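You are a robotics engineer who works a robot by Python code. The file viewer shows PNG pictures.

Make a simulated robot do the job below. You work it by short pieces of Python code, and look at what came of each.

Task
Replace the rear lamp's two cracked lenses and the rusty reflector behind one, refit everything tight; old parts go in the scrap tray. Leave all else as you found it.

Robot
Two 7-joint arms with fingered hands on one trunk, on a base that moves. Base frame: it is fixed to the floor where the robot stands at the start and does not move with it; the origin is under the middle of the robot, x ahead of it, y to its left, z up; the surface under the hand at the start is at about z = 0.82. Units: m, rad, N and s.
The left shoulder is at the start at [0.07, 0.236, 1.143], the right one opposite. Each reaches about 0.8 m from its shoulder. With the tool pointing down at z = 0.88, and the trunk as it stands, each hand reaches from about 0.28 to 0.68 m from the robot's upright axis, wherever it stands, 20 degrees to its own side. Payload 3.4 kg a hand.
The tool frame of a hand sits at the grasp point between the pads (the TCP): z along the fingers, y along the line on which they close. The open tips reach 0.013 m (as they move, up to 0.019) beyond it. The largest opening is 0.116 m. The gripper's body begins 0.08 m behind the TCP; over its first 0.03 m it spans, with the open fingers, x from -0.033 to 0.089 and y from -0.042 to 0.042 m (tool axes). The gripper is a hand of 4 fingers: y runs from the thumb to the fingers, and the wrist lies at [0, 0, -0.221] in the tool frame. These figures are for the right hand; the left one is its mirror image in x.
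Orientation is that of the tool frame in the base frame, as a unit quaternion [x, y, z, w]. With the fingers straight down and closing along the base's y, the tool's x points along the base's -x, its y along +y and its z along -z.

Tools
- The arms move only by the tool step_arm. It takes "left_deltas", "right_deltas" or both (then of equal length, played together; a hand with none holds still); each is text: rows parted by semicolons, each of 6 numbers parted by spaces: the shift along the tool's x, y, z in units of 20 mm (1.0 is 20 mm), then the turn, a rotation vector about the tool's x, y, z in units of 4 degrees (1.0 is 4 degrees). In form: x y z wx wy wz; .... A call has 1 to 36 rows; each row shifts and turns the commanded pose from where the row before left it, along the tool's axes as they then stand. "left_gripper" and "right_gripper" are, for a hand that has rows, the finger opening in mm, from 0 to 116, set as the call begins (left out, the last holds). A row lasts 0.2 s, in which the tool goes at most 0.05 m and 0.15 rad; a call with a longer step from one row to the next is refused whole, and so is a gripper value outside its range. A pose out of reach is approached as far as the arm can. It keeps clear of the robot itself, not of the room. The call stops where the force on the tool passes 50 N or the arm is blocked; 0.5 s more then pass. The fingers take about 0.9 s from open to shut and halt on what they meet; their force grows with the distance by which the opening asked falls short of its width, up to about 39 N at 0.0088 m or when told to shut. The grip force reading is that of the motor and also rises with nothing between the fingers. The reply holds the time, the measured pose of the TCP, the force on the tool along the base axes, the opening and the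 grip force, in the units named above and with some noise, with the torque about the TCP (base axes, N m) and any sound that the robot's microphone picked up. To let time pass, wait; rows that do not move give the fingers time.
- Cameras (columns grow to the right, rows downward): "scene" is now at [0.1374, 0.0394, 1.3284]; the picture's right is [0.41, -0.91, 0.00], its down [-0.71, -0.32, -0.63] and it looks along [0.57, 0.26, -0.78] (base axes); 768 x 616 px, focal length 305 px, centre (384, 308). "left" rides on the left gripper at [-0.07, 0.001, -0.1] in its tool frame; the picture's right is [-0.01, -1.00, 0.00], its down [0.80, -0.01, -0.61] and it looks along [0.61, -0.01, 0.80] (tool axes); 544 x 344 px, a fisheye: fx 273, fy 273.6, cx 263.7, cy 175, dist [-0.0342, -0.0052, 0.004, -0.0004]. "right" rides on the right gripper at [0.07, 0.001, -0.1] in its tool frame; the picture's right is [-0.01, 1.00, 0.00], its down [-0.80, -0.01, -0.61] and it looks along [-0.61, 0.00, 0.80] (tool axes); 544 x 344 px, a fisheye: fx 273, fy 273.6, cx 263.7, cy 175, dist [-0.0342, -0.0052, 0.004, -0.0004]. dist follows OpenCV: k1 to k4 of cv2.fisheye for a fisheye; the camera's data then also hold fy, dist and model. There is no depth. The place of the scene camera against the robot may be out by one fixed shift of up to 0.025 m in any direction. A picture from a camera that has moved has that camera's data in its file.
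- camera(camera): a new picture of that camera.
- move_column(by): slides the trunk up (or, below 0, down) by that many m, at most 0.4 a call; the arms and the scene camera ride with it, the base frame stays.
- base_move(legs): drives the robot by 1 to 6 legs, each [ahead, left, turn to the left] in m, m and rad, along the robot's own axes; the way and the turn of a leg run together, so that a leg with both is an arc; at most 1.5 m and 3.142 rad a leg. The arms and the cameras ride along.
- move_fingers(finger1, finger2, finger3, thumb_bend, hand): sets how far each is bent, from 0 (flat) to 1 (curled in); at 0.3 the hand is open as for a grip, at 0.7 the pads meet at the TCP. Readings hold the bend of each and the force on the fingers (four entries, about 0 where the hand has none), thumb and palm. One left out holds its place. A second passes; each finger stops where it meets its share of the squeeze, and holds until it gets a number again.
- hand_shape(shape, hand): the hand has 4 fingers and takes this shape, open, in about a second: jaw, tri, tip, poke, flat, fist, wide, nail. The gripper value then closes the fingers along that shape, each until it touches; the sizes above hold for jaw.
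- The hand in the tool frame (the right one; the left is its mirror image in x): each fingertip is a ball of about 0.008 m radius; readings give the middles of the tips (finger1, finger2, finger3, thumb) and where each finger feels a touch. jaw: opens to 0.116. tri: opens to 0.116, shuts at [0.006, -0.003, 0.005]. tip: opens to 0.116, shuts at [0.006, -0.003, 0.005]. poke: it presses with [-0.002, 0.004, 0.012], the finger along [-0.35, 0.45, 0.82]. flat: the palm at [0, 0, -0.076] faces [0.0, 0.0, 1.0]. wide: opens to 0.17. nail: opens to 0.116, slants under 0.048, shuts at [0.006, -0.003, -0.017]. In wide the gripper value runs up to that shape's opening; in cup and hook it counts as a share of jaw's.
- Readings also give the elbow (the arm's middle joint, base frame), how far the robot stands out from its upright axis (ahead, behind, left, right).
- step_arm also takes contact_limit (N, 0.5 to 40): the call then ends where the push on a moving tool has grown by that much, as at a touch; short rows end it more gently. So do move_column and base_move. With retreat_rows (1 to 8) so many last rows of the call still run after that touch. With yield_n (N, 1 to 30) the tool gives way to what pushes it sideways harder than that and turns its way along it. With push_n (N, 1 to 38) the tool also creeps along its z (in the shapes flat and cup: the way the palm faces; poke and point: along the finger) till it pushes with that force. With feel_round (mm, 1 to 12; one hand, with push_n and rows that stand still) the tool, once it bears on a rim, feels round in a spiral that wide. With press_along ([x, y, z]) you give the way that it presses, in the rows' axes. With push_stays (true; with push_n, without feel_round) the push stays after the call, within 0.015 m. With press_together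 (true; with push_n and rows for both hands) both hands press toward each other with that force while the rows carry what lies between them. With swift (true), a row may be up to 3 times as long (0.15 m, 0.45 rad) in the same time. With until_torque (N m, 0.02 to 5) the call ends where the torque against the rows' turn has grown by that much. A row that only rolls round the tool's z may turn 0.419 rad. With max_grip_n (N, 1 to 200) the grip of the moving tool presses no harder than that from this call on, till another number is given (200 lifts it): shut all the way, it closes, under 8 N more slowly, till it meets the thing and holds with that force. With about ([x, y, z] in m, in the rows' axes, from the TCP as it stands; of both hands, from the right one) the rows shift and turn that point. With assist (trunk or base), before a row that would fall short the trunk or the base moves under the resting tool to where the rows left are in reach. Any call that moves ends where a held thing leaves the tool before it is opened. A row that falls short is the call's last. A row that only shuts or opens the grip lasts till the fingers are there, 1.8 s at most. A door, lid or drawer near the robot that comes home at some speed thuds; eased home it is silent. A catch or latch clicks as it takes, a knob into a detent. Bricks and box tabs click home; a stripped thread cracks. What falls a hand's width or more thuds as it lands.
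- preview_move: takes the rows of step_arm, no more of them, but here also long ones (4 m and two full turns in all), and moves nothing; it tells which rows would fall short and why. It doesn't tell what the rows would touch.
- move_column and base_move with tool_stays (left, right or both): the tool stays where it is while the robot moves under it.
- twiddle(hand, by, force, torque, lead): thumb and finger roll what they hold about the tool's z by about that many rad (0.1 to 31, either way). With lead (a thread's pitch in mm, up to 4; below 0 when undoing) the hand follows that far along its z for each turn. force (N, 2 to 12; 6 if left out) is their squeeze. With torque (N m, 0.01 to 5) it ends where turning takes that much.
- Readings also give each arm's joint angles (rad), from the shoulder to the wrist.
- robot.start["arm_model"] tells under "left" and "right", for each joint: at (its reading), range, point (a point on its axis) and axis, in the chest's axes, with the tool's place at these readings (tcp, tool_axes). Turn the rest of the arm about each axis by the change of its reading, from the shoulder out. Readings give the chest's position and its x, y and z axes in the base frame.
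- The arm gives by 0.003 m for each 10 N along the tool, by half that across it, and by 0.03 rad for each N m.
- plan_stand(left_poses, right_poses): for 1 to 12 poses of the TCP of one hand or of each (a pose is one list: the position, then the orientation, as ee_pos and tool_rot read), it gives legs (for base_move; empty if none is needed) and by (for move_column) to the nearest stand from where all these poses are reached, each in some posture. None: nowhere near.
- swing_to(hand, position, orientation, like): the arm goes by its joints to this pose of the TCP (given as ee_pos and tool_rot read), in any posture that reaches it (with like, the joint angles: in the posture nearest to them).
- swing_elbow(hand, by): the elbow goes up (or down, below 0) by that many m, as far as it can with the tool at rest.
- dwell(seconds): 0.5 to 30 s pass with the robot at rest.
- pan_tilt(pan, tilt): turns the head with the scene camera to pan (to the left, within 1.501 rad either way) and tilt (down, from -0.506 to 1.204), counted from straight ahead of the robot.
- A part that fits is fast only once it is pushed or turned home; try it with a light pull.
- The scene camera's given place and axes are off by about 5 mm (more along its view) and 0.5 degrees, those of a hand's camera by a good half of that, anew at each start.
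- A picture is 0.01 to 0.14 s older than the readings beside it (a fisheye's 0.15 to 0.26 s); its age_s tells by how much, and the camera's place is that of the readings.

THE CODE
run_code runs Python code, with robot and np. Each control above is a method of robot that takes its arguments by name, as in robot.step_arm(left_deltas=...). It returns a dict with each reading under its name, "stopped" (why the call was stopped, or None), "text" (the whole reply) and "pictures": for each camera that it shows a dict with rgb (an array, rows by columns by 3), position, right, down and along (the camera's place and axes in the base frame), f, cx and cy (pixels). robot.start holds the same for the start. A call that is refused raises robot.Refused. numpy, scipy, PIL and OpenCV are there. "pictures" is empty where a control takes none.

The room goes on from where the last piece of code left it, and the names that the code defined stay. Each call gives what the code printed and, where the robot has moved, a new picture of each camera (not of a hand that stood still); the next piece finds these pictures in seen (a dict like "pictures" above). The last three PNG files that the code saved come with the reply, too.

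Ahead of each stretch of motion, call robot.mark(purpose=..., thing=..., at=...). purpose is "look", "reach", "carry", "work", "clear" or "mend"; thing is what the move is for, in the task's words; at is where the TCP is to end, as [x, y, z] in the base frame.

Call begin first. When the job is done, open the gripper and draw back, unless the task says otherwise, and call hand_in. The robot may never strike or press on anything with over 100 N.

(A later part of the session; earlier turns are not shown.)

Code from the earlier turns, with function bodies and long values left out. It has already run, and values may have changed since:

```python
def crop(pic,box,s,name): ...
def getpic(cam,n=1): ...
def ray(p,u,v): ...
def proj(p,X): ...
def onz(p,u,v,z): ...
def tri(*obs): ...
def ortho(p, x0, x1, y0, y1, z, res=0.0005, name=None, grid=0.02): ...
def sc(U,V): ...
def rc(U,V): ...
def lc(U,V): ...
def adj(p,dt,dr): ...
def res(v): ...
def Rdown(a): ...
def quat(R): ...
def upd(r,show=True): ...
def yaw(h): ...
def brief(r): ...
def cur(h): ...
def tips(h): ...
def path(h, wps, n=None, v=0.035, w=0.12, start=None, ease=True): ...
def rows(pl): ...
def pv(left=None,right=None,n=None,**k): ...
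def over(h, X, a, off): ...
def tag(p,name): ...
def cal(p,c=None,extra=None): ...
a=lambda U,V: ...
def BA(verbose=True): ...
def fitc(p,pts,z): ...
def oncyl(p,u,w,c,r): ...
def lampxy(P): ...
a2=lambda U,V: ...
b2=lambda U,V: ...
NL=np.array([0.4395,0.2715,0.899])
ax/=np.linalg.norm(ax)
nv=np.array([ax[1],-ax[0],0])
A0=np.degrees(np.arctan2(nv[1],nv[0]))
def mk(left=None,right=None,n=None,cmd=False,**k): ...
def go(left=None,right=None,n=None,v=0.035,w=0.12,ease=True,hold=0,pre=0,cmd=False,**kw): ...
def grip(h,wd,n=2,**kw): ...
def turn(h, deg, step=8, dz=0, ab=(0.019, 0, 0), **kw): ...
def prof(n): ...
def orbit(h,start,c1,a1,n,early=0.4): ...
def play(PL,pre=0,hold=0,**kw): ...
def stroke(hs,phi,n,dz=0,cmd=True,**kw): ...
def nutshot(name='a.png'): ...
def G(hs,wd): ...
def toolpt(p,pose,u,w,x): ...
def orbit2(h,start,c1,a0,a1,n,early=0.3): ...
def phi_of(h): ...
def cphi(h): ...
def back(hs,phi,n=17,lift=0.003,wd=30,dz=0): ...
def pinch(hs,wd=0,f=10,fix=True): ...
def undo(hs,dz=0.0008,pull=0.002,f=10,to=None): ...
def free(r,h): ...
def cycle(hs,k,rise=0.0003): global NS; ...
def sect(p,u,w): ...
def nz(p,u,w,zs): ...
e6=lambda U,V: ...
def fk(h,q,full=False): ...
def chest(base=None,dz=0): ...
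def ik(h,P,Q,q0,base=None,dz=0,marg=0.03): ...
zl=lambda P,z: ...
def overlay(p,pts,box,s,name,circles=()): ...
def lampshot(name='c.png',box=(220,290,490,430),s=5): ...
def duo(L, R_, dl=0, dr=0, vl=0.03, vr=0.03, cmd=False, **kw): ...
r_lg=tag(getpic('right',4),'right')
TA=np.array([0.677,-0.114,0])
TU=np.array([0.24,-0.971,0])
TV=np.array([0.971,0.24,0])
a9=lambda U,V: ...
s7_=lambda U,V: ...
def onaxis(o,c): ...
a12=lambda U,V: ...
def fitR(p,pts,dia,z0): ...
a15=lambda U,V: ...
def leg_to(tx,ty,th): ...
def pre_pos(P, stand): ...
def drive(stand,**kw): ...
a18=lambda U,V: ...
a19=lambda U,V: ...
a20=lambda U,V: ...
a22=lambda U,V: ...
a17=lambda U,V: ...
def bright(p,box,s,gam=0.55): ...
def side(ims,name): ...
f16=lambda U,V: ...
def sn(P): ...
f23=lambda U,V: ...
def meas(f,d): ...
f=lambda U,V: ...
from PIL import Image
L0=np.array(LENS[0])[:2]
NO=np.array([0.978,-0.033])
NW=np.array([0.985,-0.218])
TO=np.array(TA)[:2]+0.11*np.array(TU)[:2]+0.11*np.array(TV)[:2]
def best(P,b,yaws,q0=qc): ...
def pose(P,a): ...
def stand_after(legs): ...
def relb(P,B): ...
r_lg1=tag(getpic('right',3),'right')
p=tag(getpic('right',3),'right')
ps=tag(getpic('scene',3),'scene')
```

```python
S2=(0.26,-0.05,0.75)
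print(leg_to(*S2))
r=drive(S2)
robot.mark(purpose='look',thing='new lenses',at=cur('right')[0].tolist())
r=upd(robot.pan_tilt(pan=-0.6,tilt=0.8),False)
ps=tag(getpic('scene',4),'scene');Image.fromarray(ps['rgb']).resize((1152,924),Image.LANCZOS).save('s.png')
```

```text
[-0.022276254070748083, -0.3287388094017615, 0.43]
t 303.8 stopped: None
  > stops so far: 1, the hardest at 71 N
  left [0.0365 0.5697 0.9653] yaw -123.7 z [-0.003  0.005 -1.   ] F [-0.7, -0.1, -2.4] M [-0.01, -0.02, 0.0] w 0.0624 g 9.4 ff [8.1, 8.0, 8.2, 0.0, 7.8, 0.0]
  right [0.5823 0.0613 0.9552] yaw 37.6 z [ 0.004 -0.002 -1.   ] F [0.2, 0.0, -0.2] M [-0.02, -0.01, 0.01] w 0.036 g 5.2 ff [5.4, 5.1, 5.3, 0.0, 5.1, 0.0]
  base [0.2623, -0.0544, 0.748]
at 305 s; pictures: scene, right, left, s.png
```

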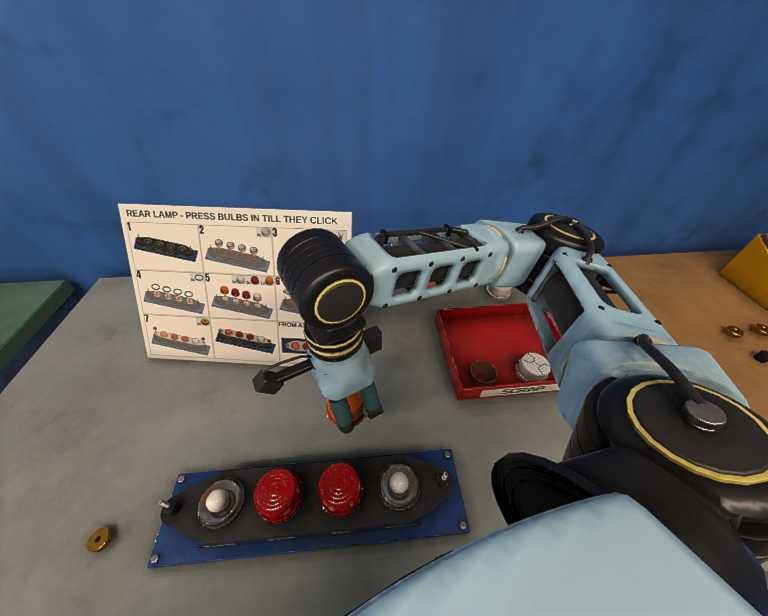

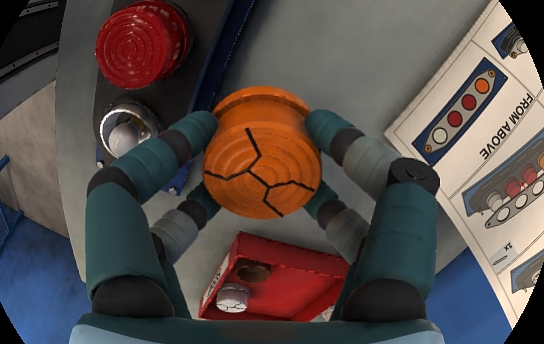

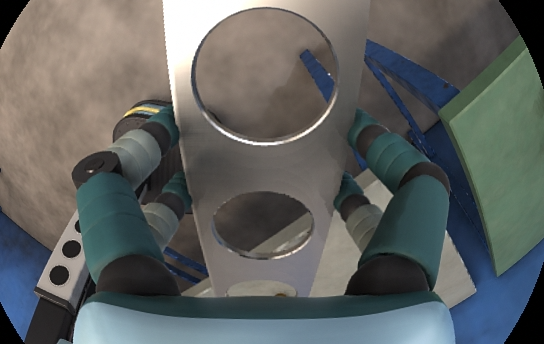

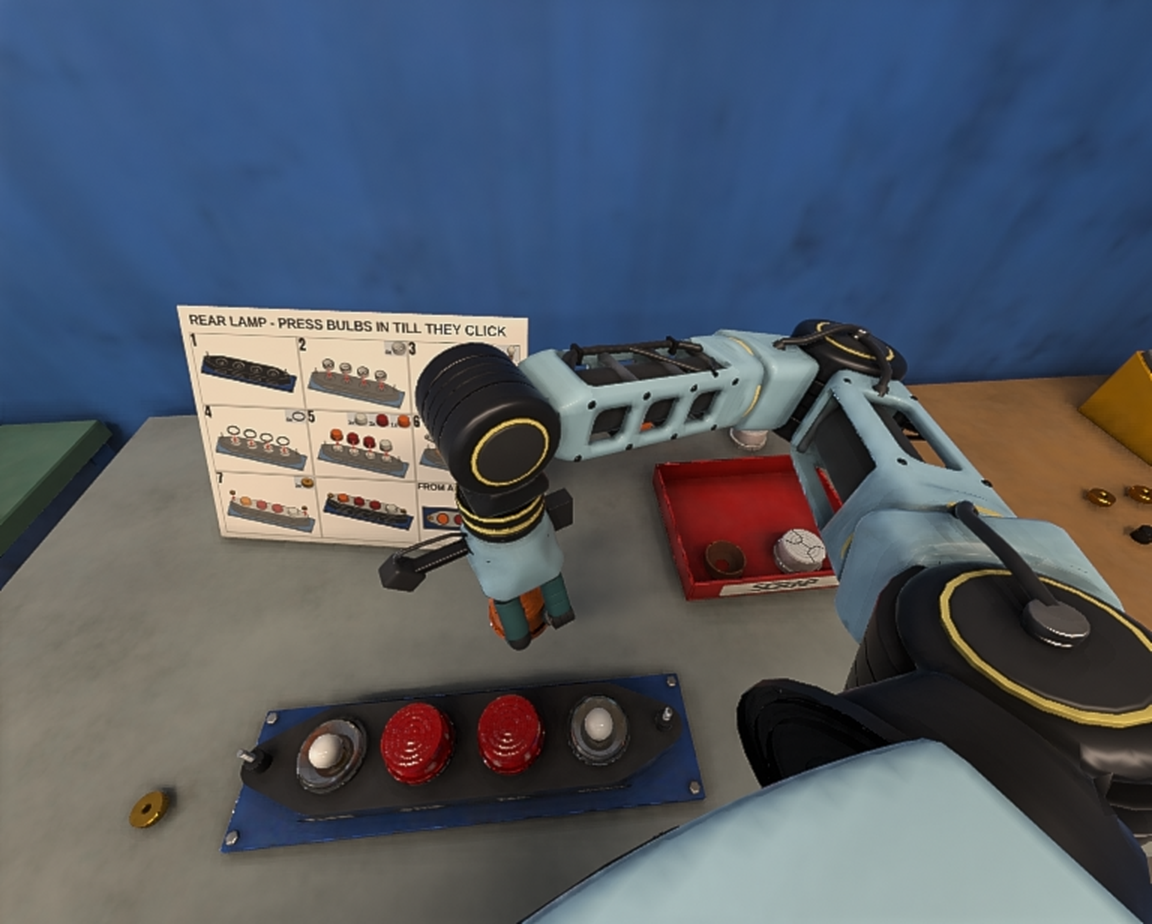

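```python
crop(ps,(180,440,440,550),5,'a.png')
TO=np.array(TA)[:2]+0.10*np.array(TU)[:2]+0.13*np.array(TV)[:2]
overlay(ps,[zl(TO,0.823)]+[zl(np.array(TA)[:2]+u*np.array(TU)[:2]+v*np.array(TV)[:2],0.86) for u in(0,0.234) for v in (0,0.2)],(400,250,600,420),5,'b.png',[(zl(TO,0.823),0.029),(zl(NW,0.8205),0.029),(zl(NO,0.8205),0.029)])
YP=A0+25
pv(right=[(zl(TO-0.04*np.array([0.7,-0.7]),0.93),YP),(zl(TO,0.89),YP),(zl(TO,0.847),YP),(zl(TO,0.90),YP),(zl(NO,0.90),YP),(zl(NO,0.845),YP),(zl(NO,0.95),YP),((0.65,0.0,0.96),YP),(zl(L0,0.95),A0),(zl(L0,0.8985),A0)],n=36,ease=False)
```

```text
every row is in reach
right fingertips at the last pose, as now bent (base frame): [[0.474, 0.235, 0.893], [0.482, 0.198, 0.893], [0.435, 0.187, 0.893], [0.424, 0.222, 0.894]]
at 305 s; pictures: scene, a.png, b.png
```

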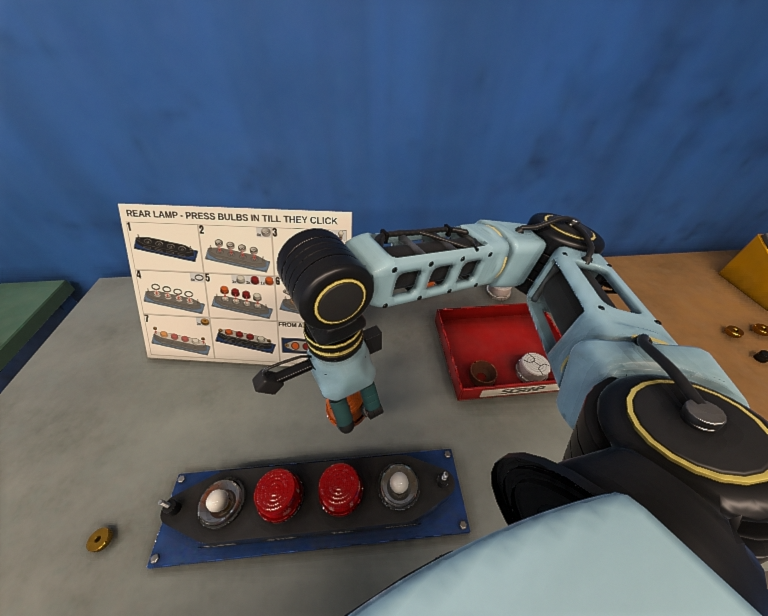

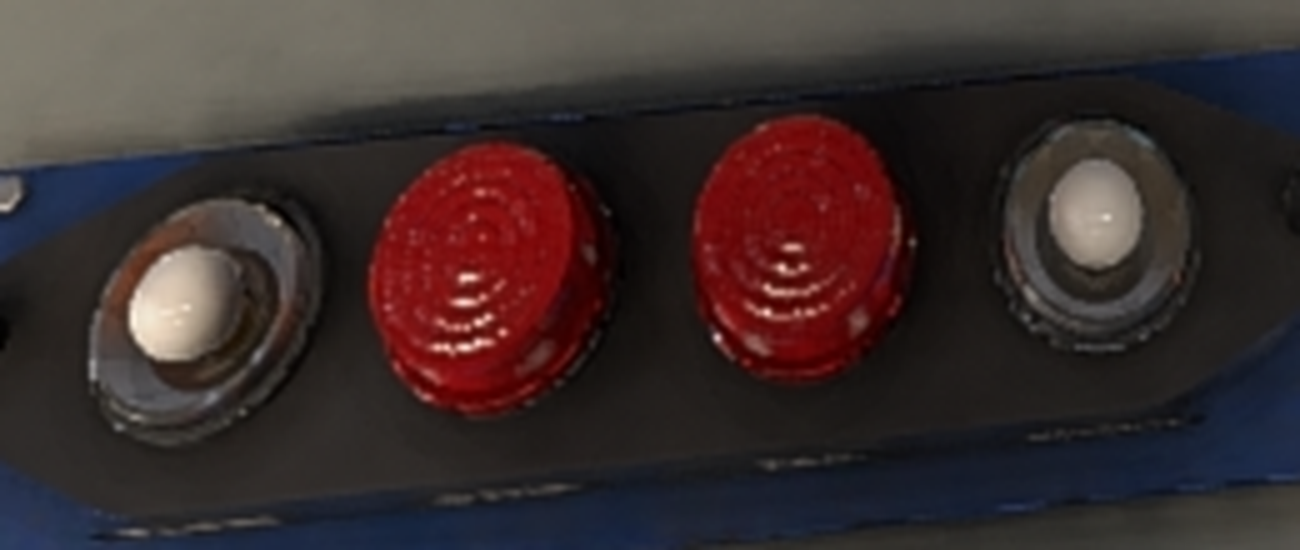

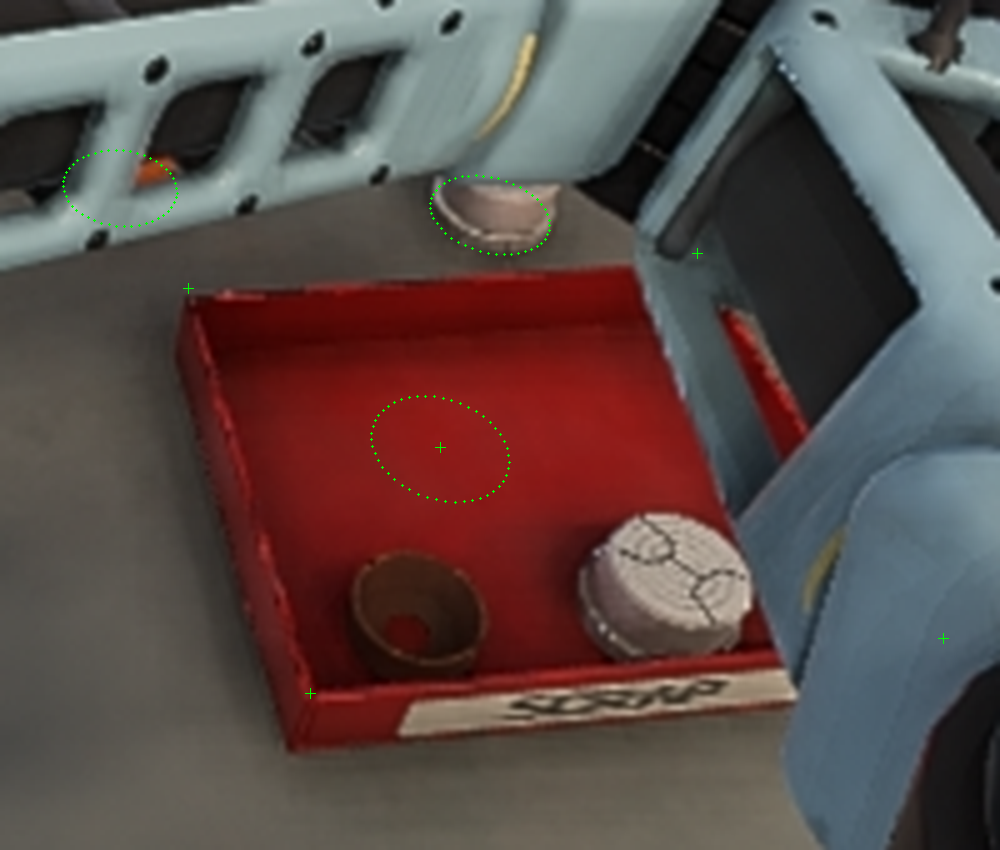

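```python
robot.mark(purpose='carry',thing='cracked orange lens',at=zl(TO,0.848).tolist())
r=go(right=[(zl(TO-0.05*np.array([0.7,-0.7]),0.935),YP),(zl(TO,0.895),YP),(zl(TO,0.858),YP)],v=0.035,cmd=True)
r=go(right=[(zl(TO,0.8465),YP)],n=4,cmd=True,contact_limit=3)
ps=tag(getpic('scene',3),'scene');crop(ps,(380,220,580,420),5,'a.png')
```

```text
t 308.8 stopped: None
  > right joints allow a turn about the tool's z of: [2.618, -3.142]
  > stops so far: 1, the hardest at 71 N
  left [0.0378 0.5668 0.9671] yaw -123.7 z [-0.003  0.005 -1.   ] F [-0.7, -0.1, -3.2] M [0.01, 0.0, 0.0] w 0.0624 g 8.5 ff [8.1, 7.9, 8.2, 0.0, 7.7, 0.0]
  right [ 0.8283 -0.1795  0.856 ] yaw 38.8 z [-0.003 -0.001 -1.   ] F [-0.5, -0.7, -0.6] M [-0.01, 0.02, 0.05] w 0.0352 g 6.1 ff [7.0, 6.9, 6.6, 0.0, 7.3, 0.0]
t 310.4 stopped: stopped in row 4 (right hand): the force on the tool changed by as much as was asked; the commanded pose now lies on the row's line, as far along as the tool got
  > right joints allow a turn about the tool's z of: [2.618, -3.142]
  > stops so far: 1, the hardest at 71 N
  > stopped in row 4 (right hand): the force on the tool changed by as much as was asked; the commanded pose now lies on the row's line, as far along as the tool got
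  left [0.0377 0.5668 0.9671] yaw -123.7 z [-0.003  0.005 -1.   ] F [0.6, 0.3, -2.0] M [0.04, -0.02, 0.01] w 0.0624 g 9.8 ff [8.0, 7.9, 8.2, 0.1, 7.8, 0.1]
  right [ 0.8283 -0.1779  0.8474] yaw 38.8 z [-0.002 -0.004 -1.   ] F [0.6, -0.6, 0.6] M [0.0, -0.01, 0.0] w 0.0348 g 7.5 ff [7.6, 7.5, 6.7, 0.0, 8.1, 0.0]
at 310 s; pictures: scene, right, a.png
```

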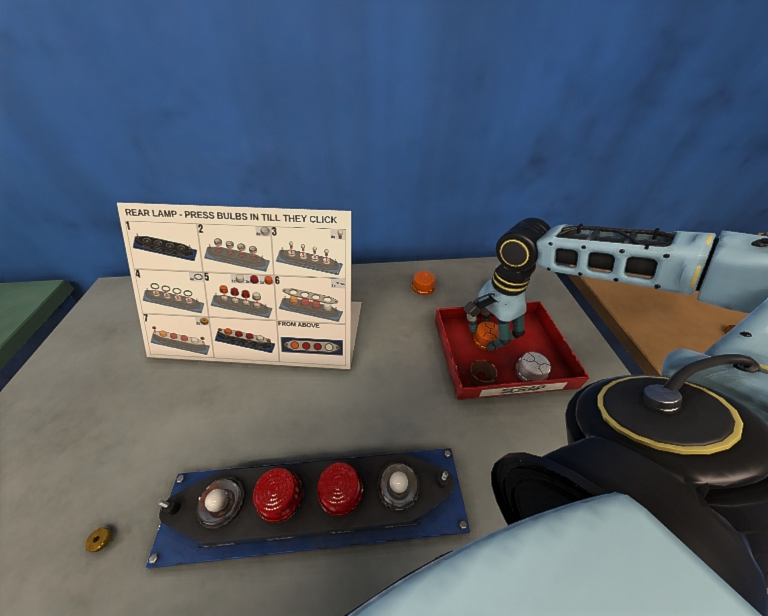

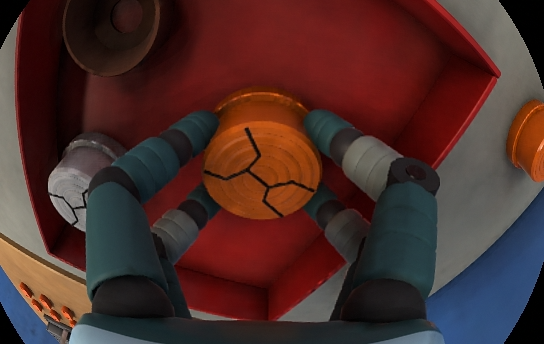

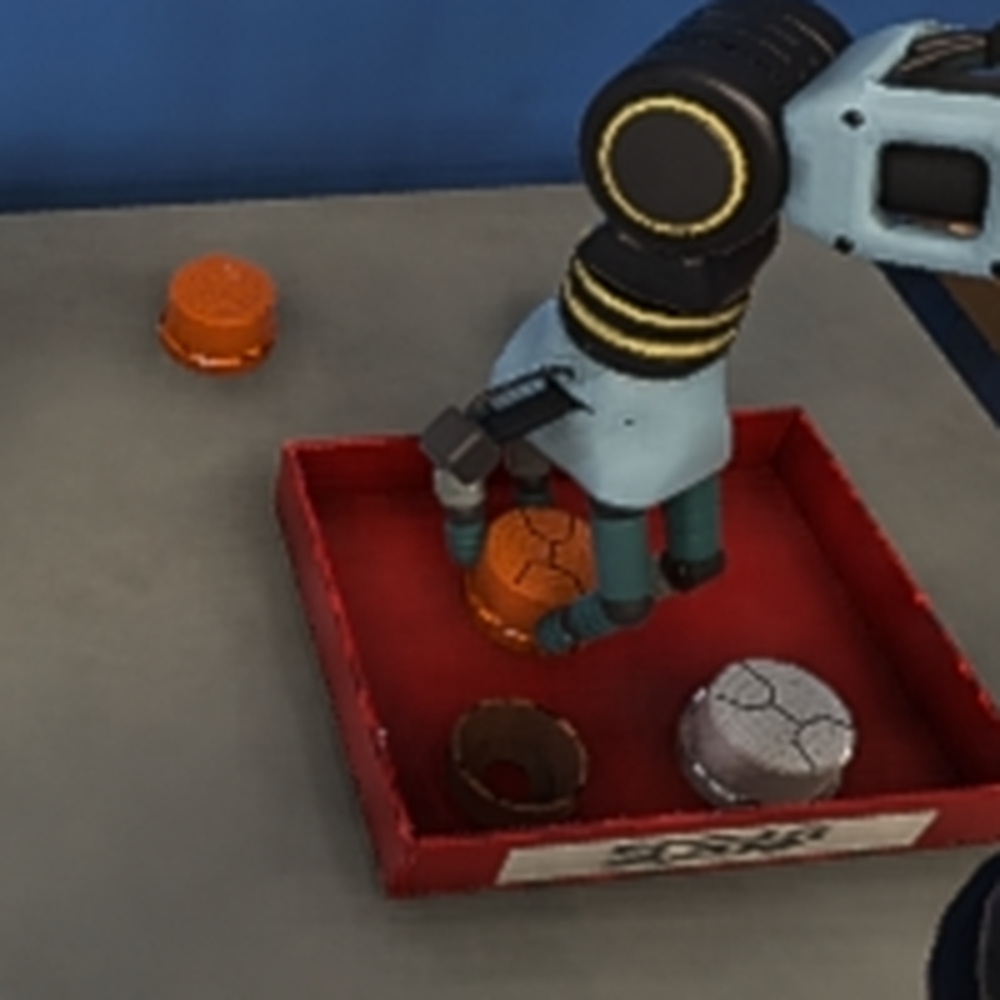

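```python
crop(ps,(180,440,440,550),5,'b.png')
e=onz(cal(ps),380+223/5,220+290/5,0.8515);print(e, onz(cal(ps),380+217/5,220+337/5,0.8205))
NO=(e[:2]+NO)/2;print(NO)
robot.mark(purpose='clear',thing='cracked orange lens',at=zl(TO,0.9).tolist())
p0=cur('right')[0]
r=go(right=[(zl(p0,0.865),YP)],n=3,pre=2,ease=False,right_gripper=58)
robot.mark(purpose='reach',thing='new orange lens',at=zl(NO,0.845).tolist())
r=go(right=[(zl(p0,0.89),YP),(zl((p0[:2]+NO)/2,0.905),YP),(zl(NO,0.885),YP)],v=0.035,cmd=True)
p=tag(getpic('right',3),'right')
overlay(p,[],(170,30,360,190),5,'a.png',[(zl(NO,0.8515),0.0253),(zl(NO,0.8205),0.029)])
```

```text
[ 0.9761 -0.0321  0.8515] [ 0.9757 -0.0319  0.8205]
[ 0.977  -0.0326]
t 312.7 stopped: None
  > right joints allow a turn about the tool's z of: [2.618, -3.142]
  > stops so far: 1, the hardest at 71 N
  left [0.0377 0.5668 0.9671] yaw -123.7 z [-0.003  0.005 -1.   ] F [-0.4, -0.3, -2.2] M [0.02, 0.0, -0.01] w 0.0624 g 8.7 ff [8.1, 7.8, 8.2, 0.1, 7.8, 0.1]
  right [ 0.8271 -0.1792  0.8646] yaw 38.2 z [-0.001  0.007 -1.   ] F [0.2, -0.4, 0.1] M [0.0, 0.04, -0.02] w 0.0587 g 0.0 ff [0.1, 0.0, 0.1, 0.1, 0.0, 0.0]
t 315.4 stopped: None
  > right joints allow a turn about the tool's z of: [2.793, -3.142]
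  > stops so far: 1, the hardest at 71 N
  left [0.038  0.5672 0.9669] yaw -123.7 z [-0.003  0.005 -1.   ] F [0.2, 0.4, -2.7] M [0.02, -0.01, -0.01] w 0.0624 g 9.1 ff [8.1, 7.8, 8.2, 0.1, 7.8, 0.1]
  right [ 0.9768 -0.0346  0.8862] yaw 38.3 z [-0.004  0.006 -1.   ] F [0.7, -0.8, -0.4] M [-0.01, 0.03, 0.0] w 0.0587 g 0.0 ff [0.0, 0.1, 0.1, 0.1, 0.0, 0.1]
at 315 s; pictures: scene, right, b.png, a.png
```

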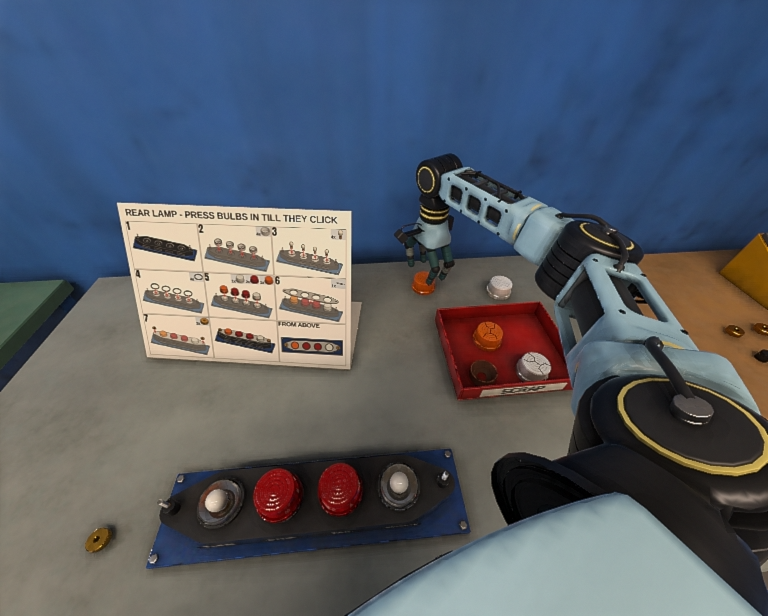

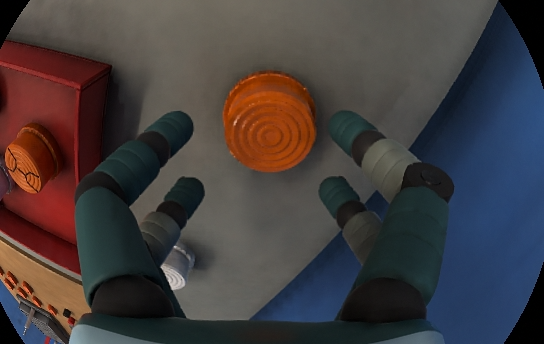

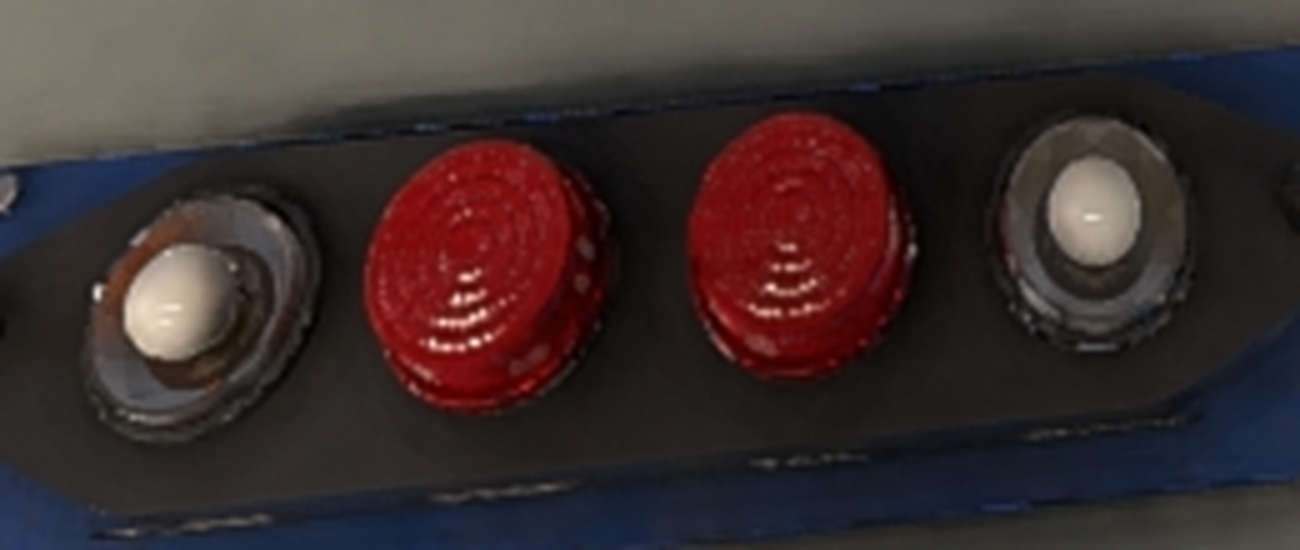

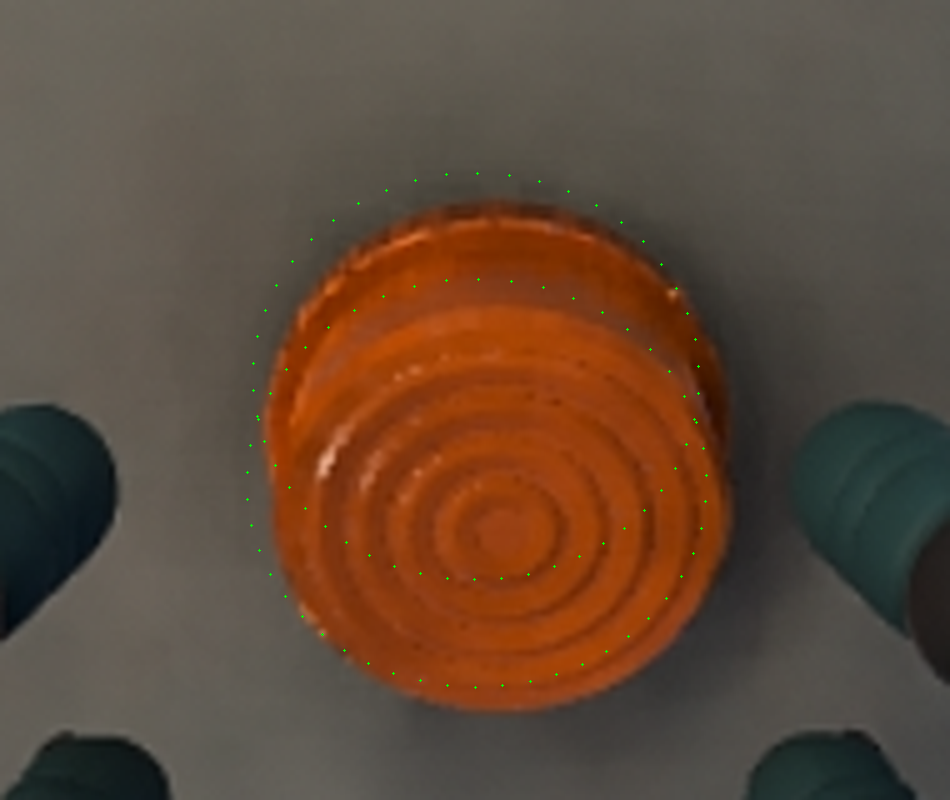

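```python
pts=[(0,170+u/5,30+v/5) for u,v in [(272,500),(290,590),(370,675),(500,712),(630,675),(710,590),(731,510),(500,306),(400,330),(610,330)]]
c,d,e=fitc(p,pts,0.8515);print(c,d,e,onz(cal(p),270.6,136,0.8515))
NOc=c
r=go(right=[(zl(NOc,0.868),YP),(zl(NOc,0.845),YP)],v=0.02,cmd=True)
p=tag(getpic('right',2),'right');crop(p,(170,60,360,230),5,'a.png')
```

```text
[ 0.9812 -0.0335] 0.0511 9e-05 [ 0.9818 -0.0339  0.8515]
t 316.7 stopped: None
  > right joints allow a turn about the tool's z of: [2.967, -2.967]
  > stops so far: 1, the hardest at 71 N
  left [0.038  0.5672 0.967 ] yaw -123.7 z [-0.003  0.005 -1.   ] F [-0.5, 0.6, -1.5] M [-0.01, 0.01, 0.03] w 0.0624 g 9.0 ff [8.1, 7.8, 8.2, 0.0, 7.7, 0.1]
  right [ 0.9807 -0.0354  0.8467] yaw 38.2 z [-0.002  0.005 -1.   ] F [-0.3, 0.0, 0.1] M [0.01, 0.02, 0.01] w 0.0587 g 0.0 ff [0.0, 0.0, 0.0, 0.0, 0.0, 0.0]
at 317 s; pictures: scene, right, a.png
```

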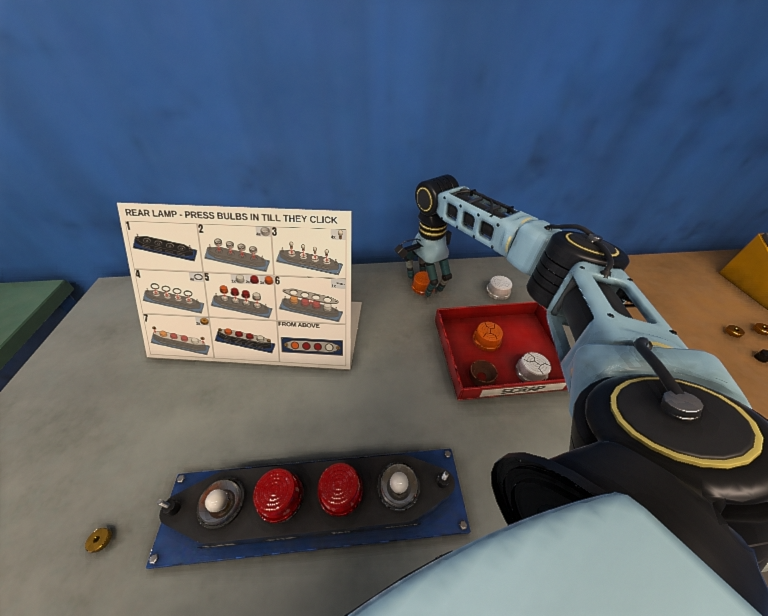

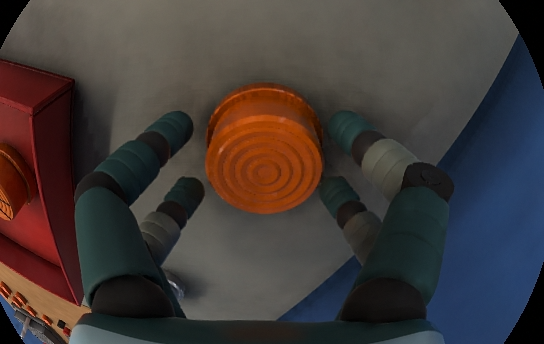

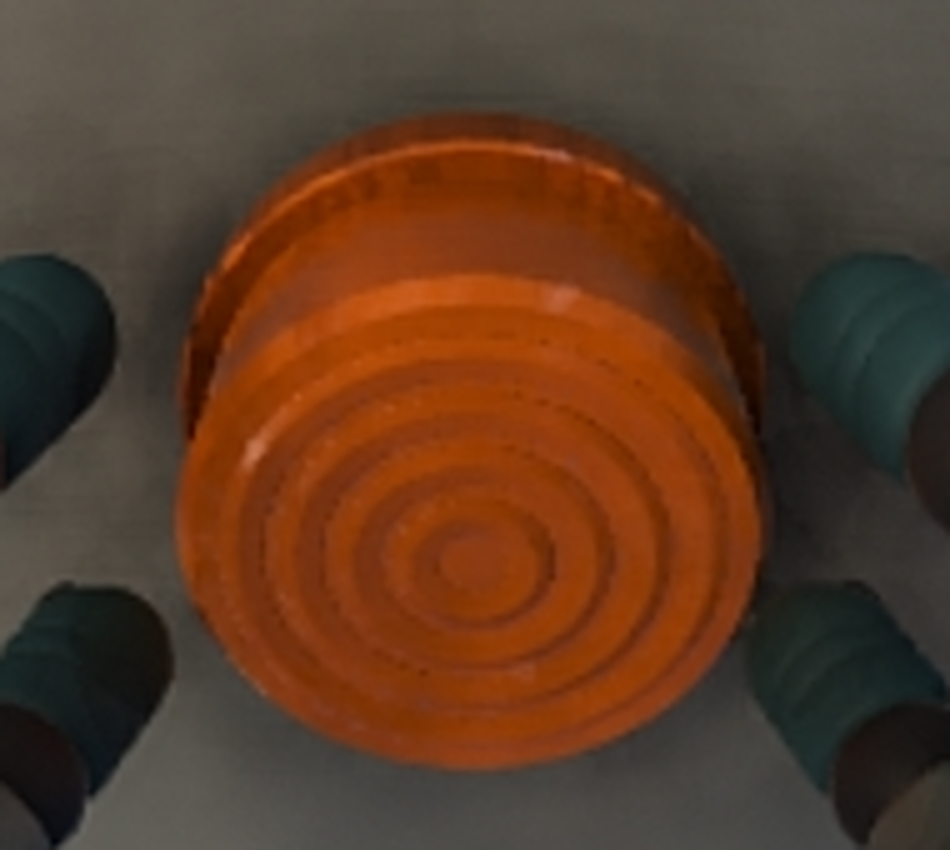

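```python
r=grip('right',0,n=1,max_grip_n=8)
zg=cur('right')[0][2]
robot.mark(purpose='carry',thing='new orange lens',at=zl(L0,0.9).tolist())
r=go(right=[(zl(NOc,0.875),YP)],v=0.015,cmd=True,pre=1)
print(r['right_fingertips'],r['right_touch'])
p=tag(getpic('right',2),'right');crop(p,(170,60,360,230),5,'a.png')
WP=[((0.93,-0.04,0.925),YP),((0.66,-0.01,0.96),YP),(zl(L0+0.03*nv[:2]-0.02*ax[:2],0.955),A0),(zl(L0,0.937),A0)]
pv(right=WP,v=0.04)
```

```text
t 318.4 stopped: None
  > right joints allow a turn about the tool's z of: [2.967, -2.967]
  > stops so far: 1, the hardest at 71 N
  left [0.038  0.5672 0.967 ] yaw -123.7 z [-0.005  0.006 -1.   ] F [0.1, 0.1, -2.6] M [0.02, 0.0, -0.01] w 0.0624 g 9.2 ff [8.1, 7.9, 8.2, 0.1, 7.7, 0.1]
  right [ 0.9806 -0.0353  0.8468] yaw 38.2 z [-0.001  0.007 -1.   ] F [-0.3, 0.1, 0.1] M [0.02, 0.02, 0.0] w 0.0352 g 5.7 ff [5.8, 4.8, 4.2, 0.0, 6.0, 0.0]
  tips [[0.0195, 0.0273, 0.005], [-0.0187, 0.0254, 0.0054], [-0.0191, -0.023, 0.005], [0.019, -0.0268, 0.0034]] touch [[0.0155, 0.023, 0.0052], [-0.0138, 0.0211, 0.0049], [-0.0138, -0.0193, 0.005], [0.0165, -0.0214, 0.0035]]
t 320.0 stopped: None
  > right joints allow a turn about the tool's z of: [2.967, -2.967]
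  > stops so far: 1, the hardest at 71 N
  left [0.0381 0.5672 0.967 ] yaw -123.7 z [-0.005  0.006 -1.   ] F [0.1, 0.0, -2.1] M [0.02, 0.01, -0.01] w 0.0624 g 8.8 ff [8.1, 7.9, 8.2, 0.1, 7.9, 0.0]
  right [ 0.9816 -0.036   0.8758] yaw 38.2 z [-0.002  0.005 -1.   ] F [-0.5, 0.4, -1.0] M [0.02, -0.03, 0.02] w 0.0355 g 5.1 ff [5.6, 5.2, 4.5, 0.0, 6.2, 0.0]
[[0.0195, 0.0273, 0.005], [-0.0187, 0.0254, 0.0054], [-0.0191, -0.023, 0.005], [0.019, -0.0268, 0.0034]] [[0.0157, 0.0229, 0.005], [-0.0135, 0.021, 0.0053], [-0.0145, -0.0188, 0.0041], [0.0159, -0.0215, 0.0043]]
every row is in reach
right fingertips at the last pose, as now bent (base frame): [[0.476, 0.237, 0.932], [0.482, 0.2, 0.932], [0.436, 0.188, 0.932], [0.424, 0.224, 0.933]]
at 320 s; pictures: scene, right, a.png
```

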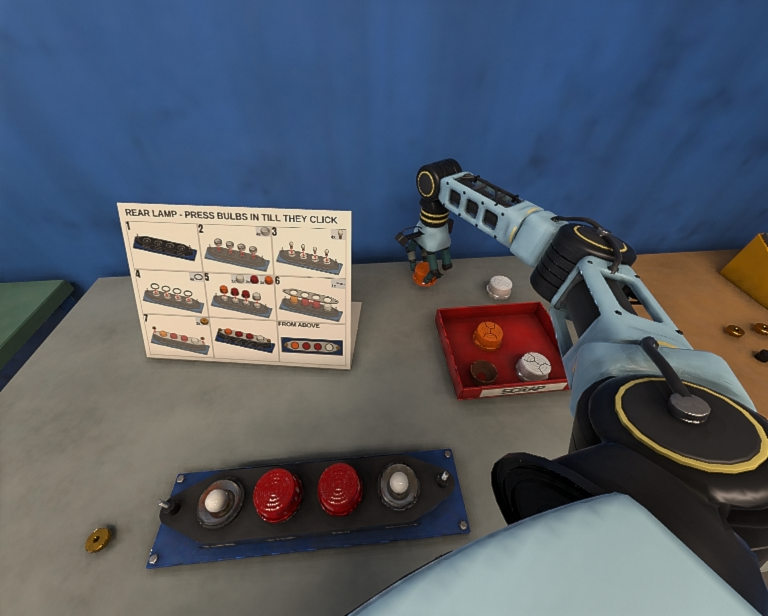

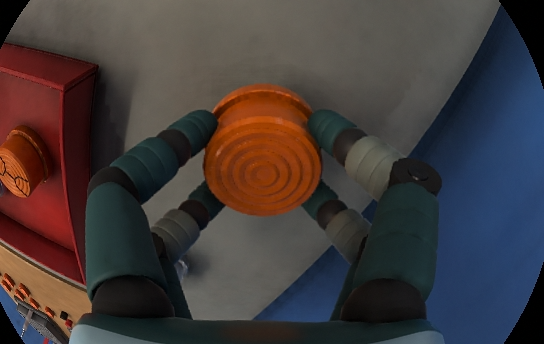

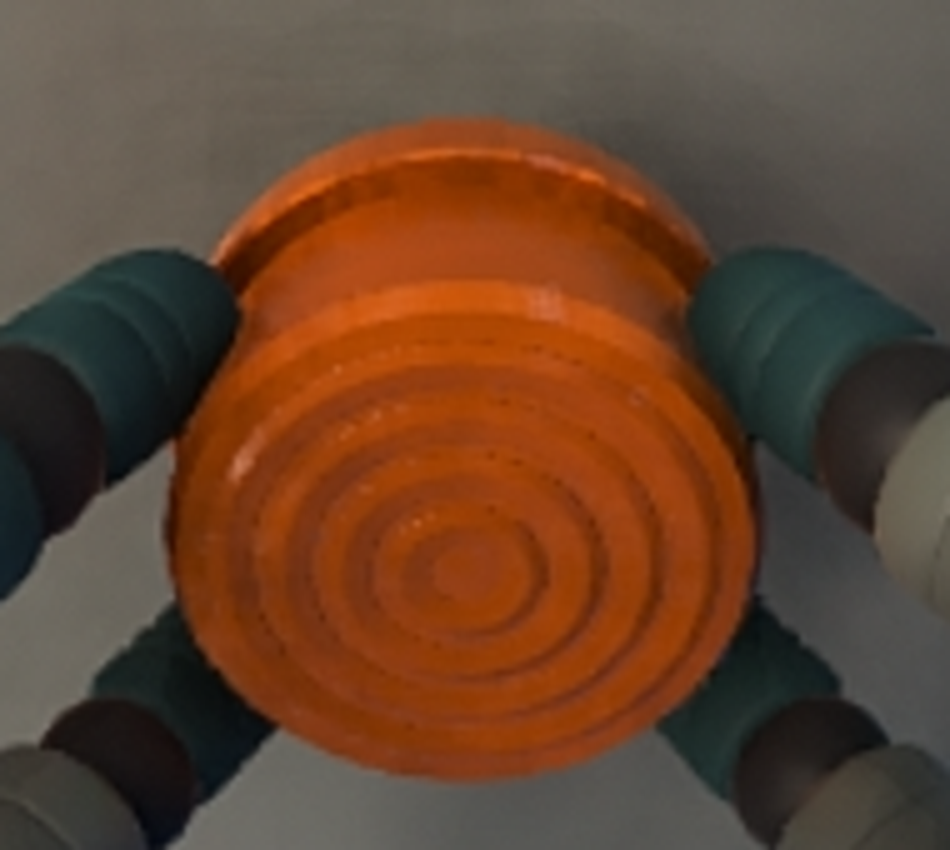

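```python
r=go(right=WP,v=0.04,cmd=True)
p=tag(getpic('right',3),'right')
overlay(p,[zl(NL,0.901)],(170,0,360,230),4,'a.png',[(zl(L0,0.881),0.0245),(zl(L0,0.873),0.030)])
ps=tag(getpic('scene',3),'scene');overlay(ps,[zl(NL,0.901)],(130,400,330,560),5,'b.png',[(zl(L0,0.881),0.0245)])
```

```text
t 324.6 stopped: None
  > right joints allow a turn about the tool's z of: [0.698, -5.236]
  > stops so far: 1, the hardest at 71 N
  left [0.0375 0.5677 0.9665] yaw -123.7 z [-0.003  0.003 -1.   ] F [-0.2, 0.9, -1.7] M [-0.02, -0.02, 0.0] w 0.0622 g 9.0 ff [8.1, 7.8, 8.2, 0.0, 7.6, 0.0]
  right [0.4568 0.2121 0.9395] yaw 13.1 z [ 0.001  0.004 -1.   ] F [0.1, -1.1, -0.4] M [0.0, 0.01, 0.01] w 0.0352 g 7.9 ff [8.3, 7.0, 5.9, 0.1, 8.2, 0.0]
at 325 s; pictures: scene, right, a.png, b.png
```

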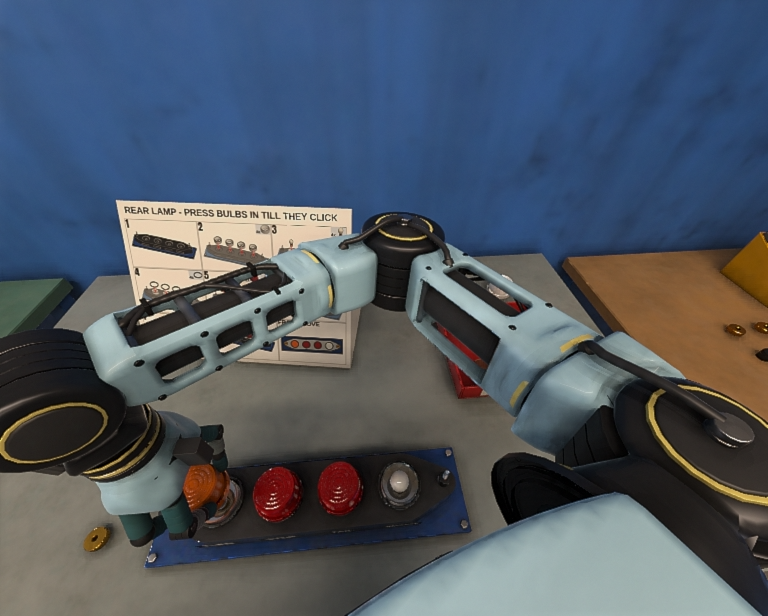

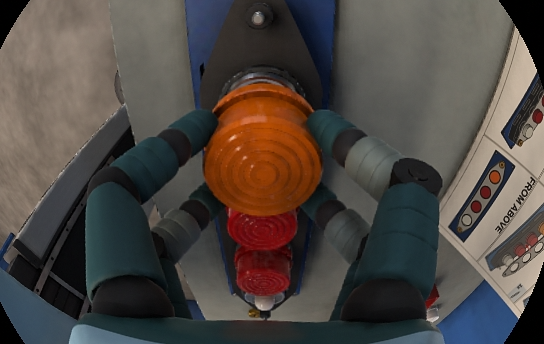

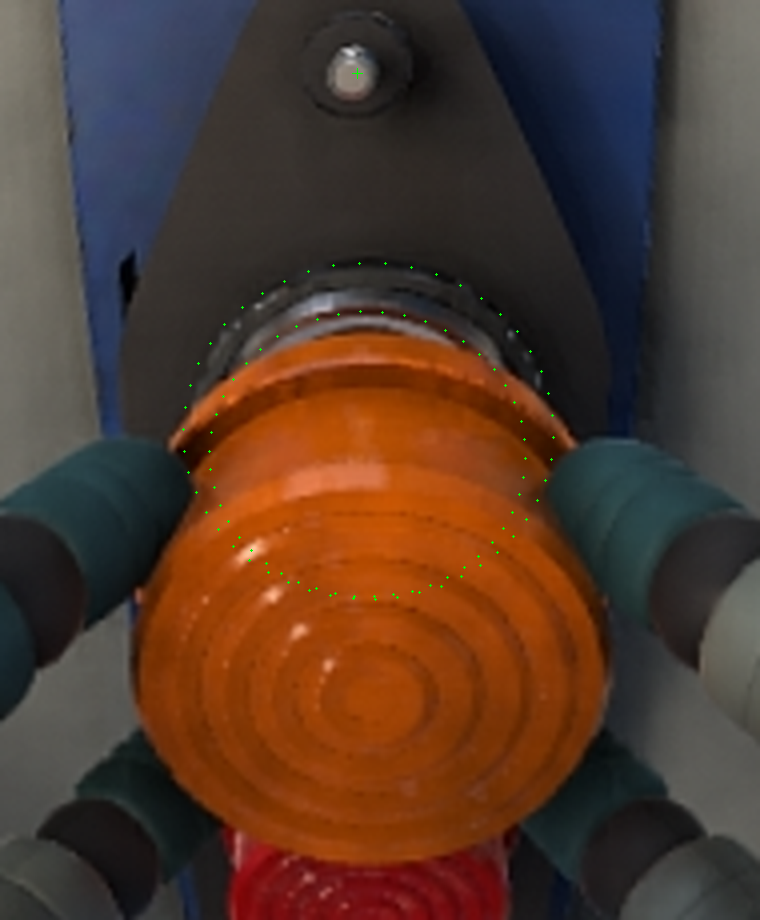

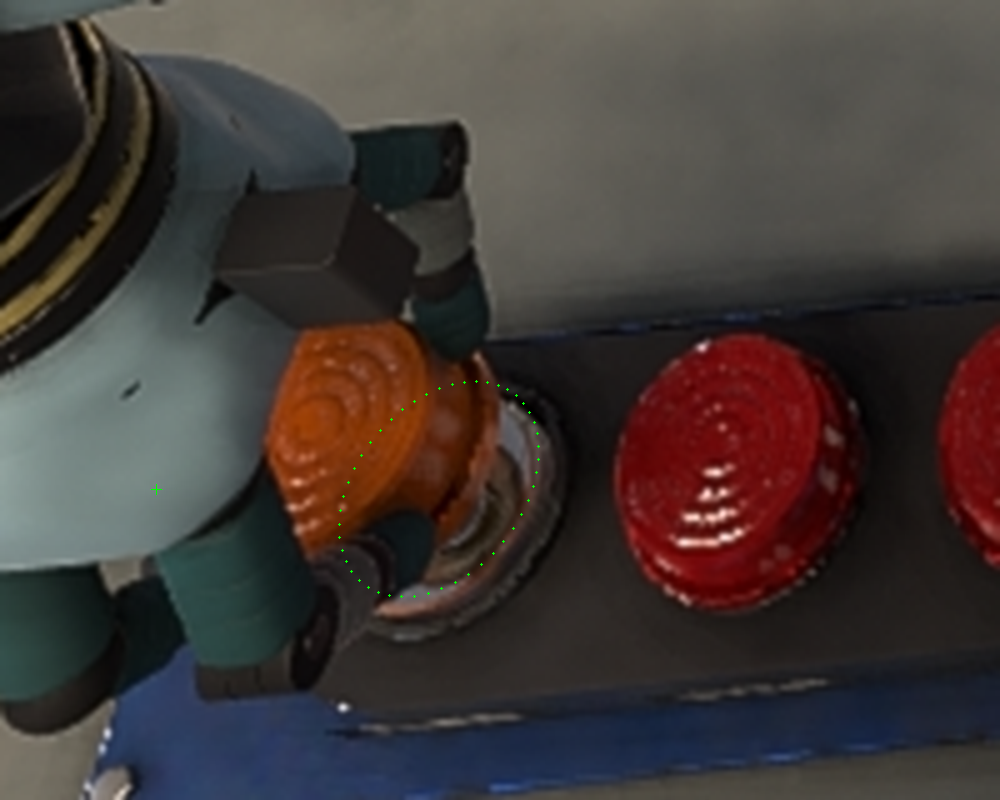

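```python
T1=np.array([0.4553,0.2100])
r=go(right=[(zl(T1,0.925),A0),(zl(T1,0.9105),A0)],v=0.012,contact_limit=4)
p=tag(getpic('right',3),'right')
overlay(p,[zl(NL,0.901)],(170,0,360,230),4,'a.png',[(zl(L0,0.881),0.0245),(zl(L0,0.873),0.030)])
ps=tag(getpic('scene',3),'scene');crop(ps,(160,440,280,550),8,'b.png')
```

```text
t 326.4 stopped: None
  > right joints allow a turn about the tool's z of: [0.698, -5.236]
  > stops so far: 1, the hardest at 71 N
  left [0.0374 0.5677 0.9665] yaw -123.7 z [-0.003  0.003 -1.   ] F [-0.5, -0.6, -1.7] M [0.03, 0.01, -0.01] w 0.0622 g 9.1 ff [8.1, 7.8, 8.3, 0.1, 7.7, 0.0]
  right [0.4531 0.2101 0.9097] yaw 13.8 z [ 0.001  0.002 -1.   ] F [0.1, -0.3, -1.2] M [-0.02, -0.01, -0.01] w 0.0352 g 8.7 ff [8.5, 7.2, 6.1, 0.0, 9.3, 0.0]
at 326 s; pictures: scene, right, a.png, b.png
```

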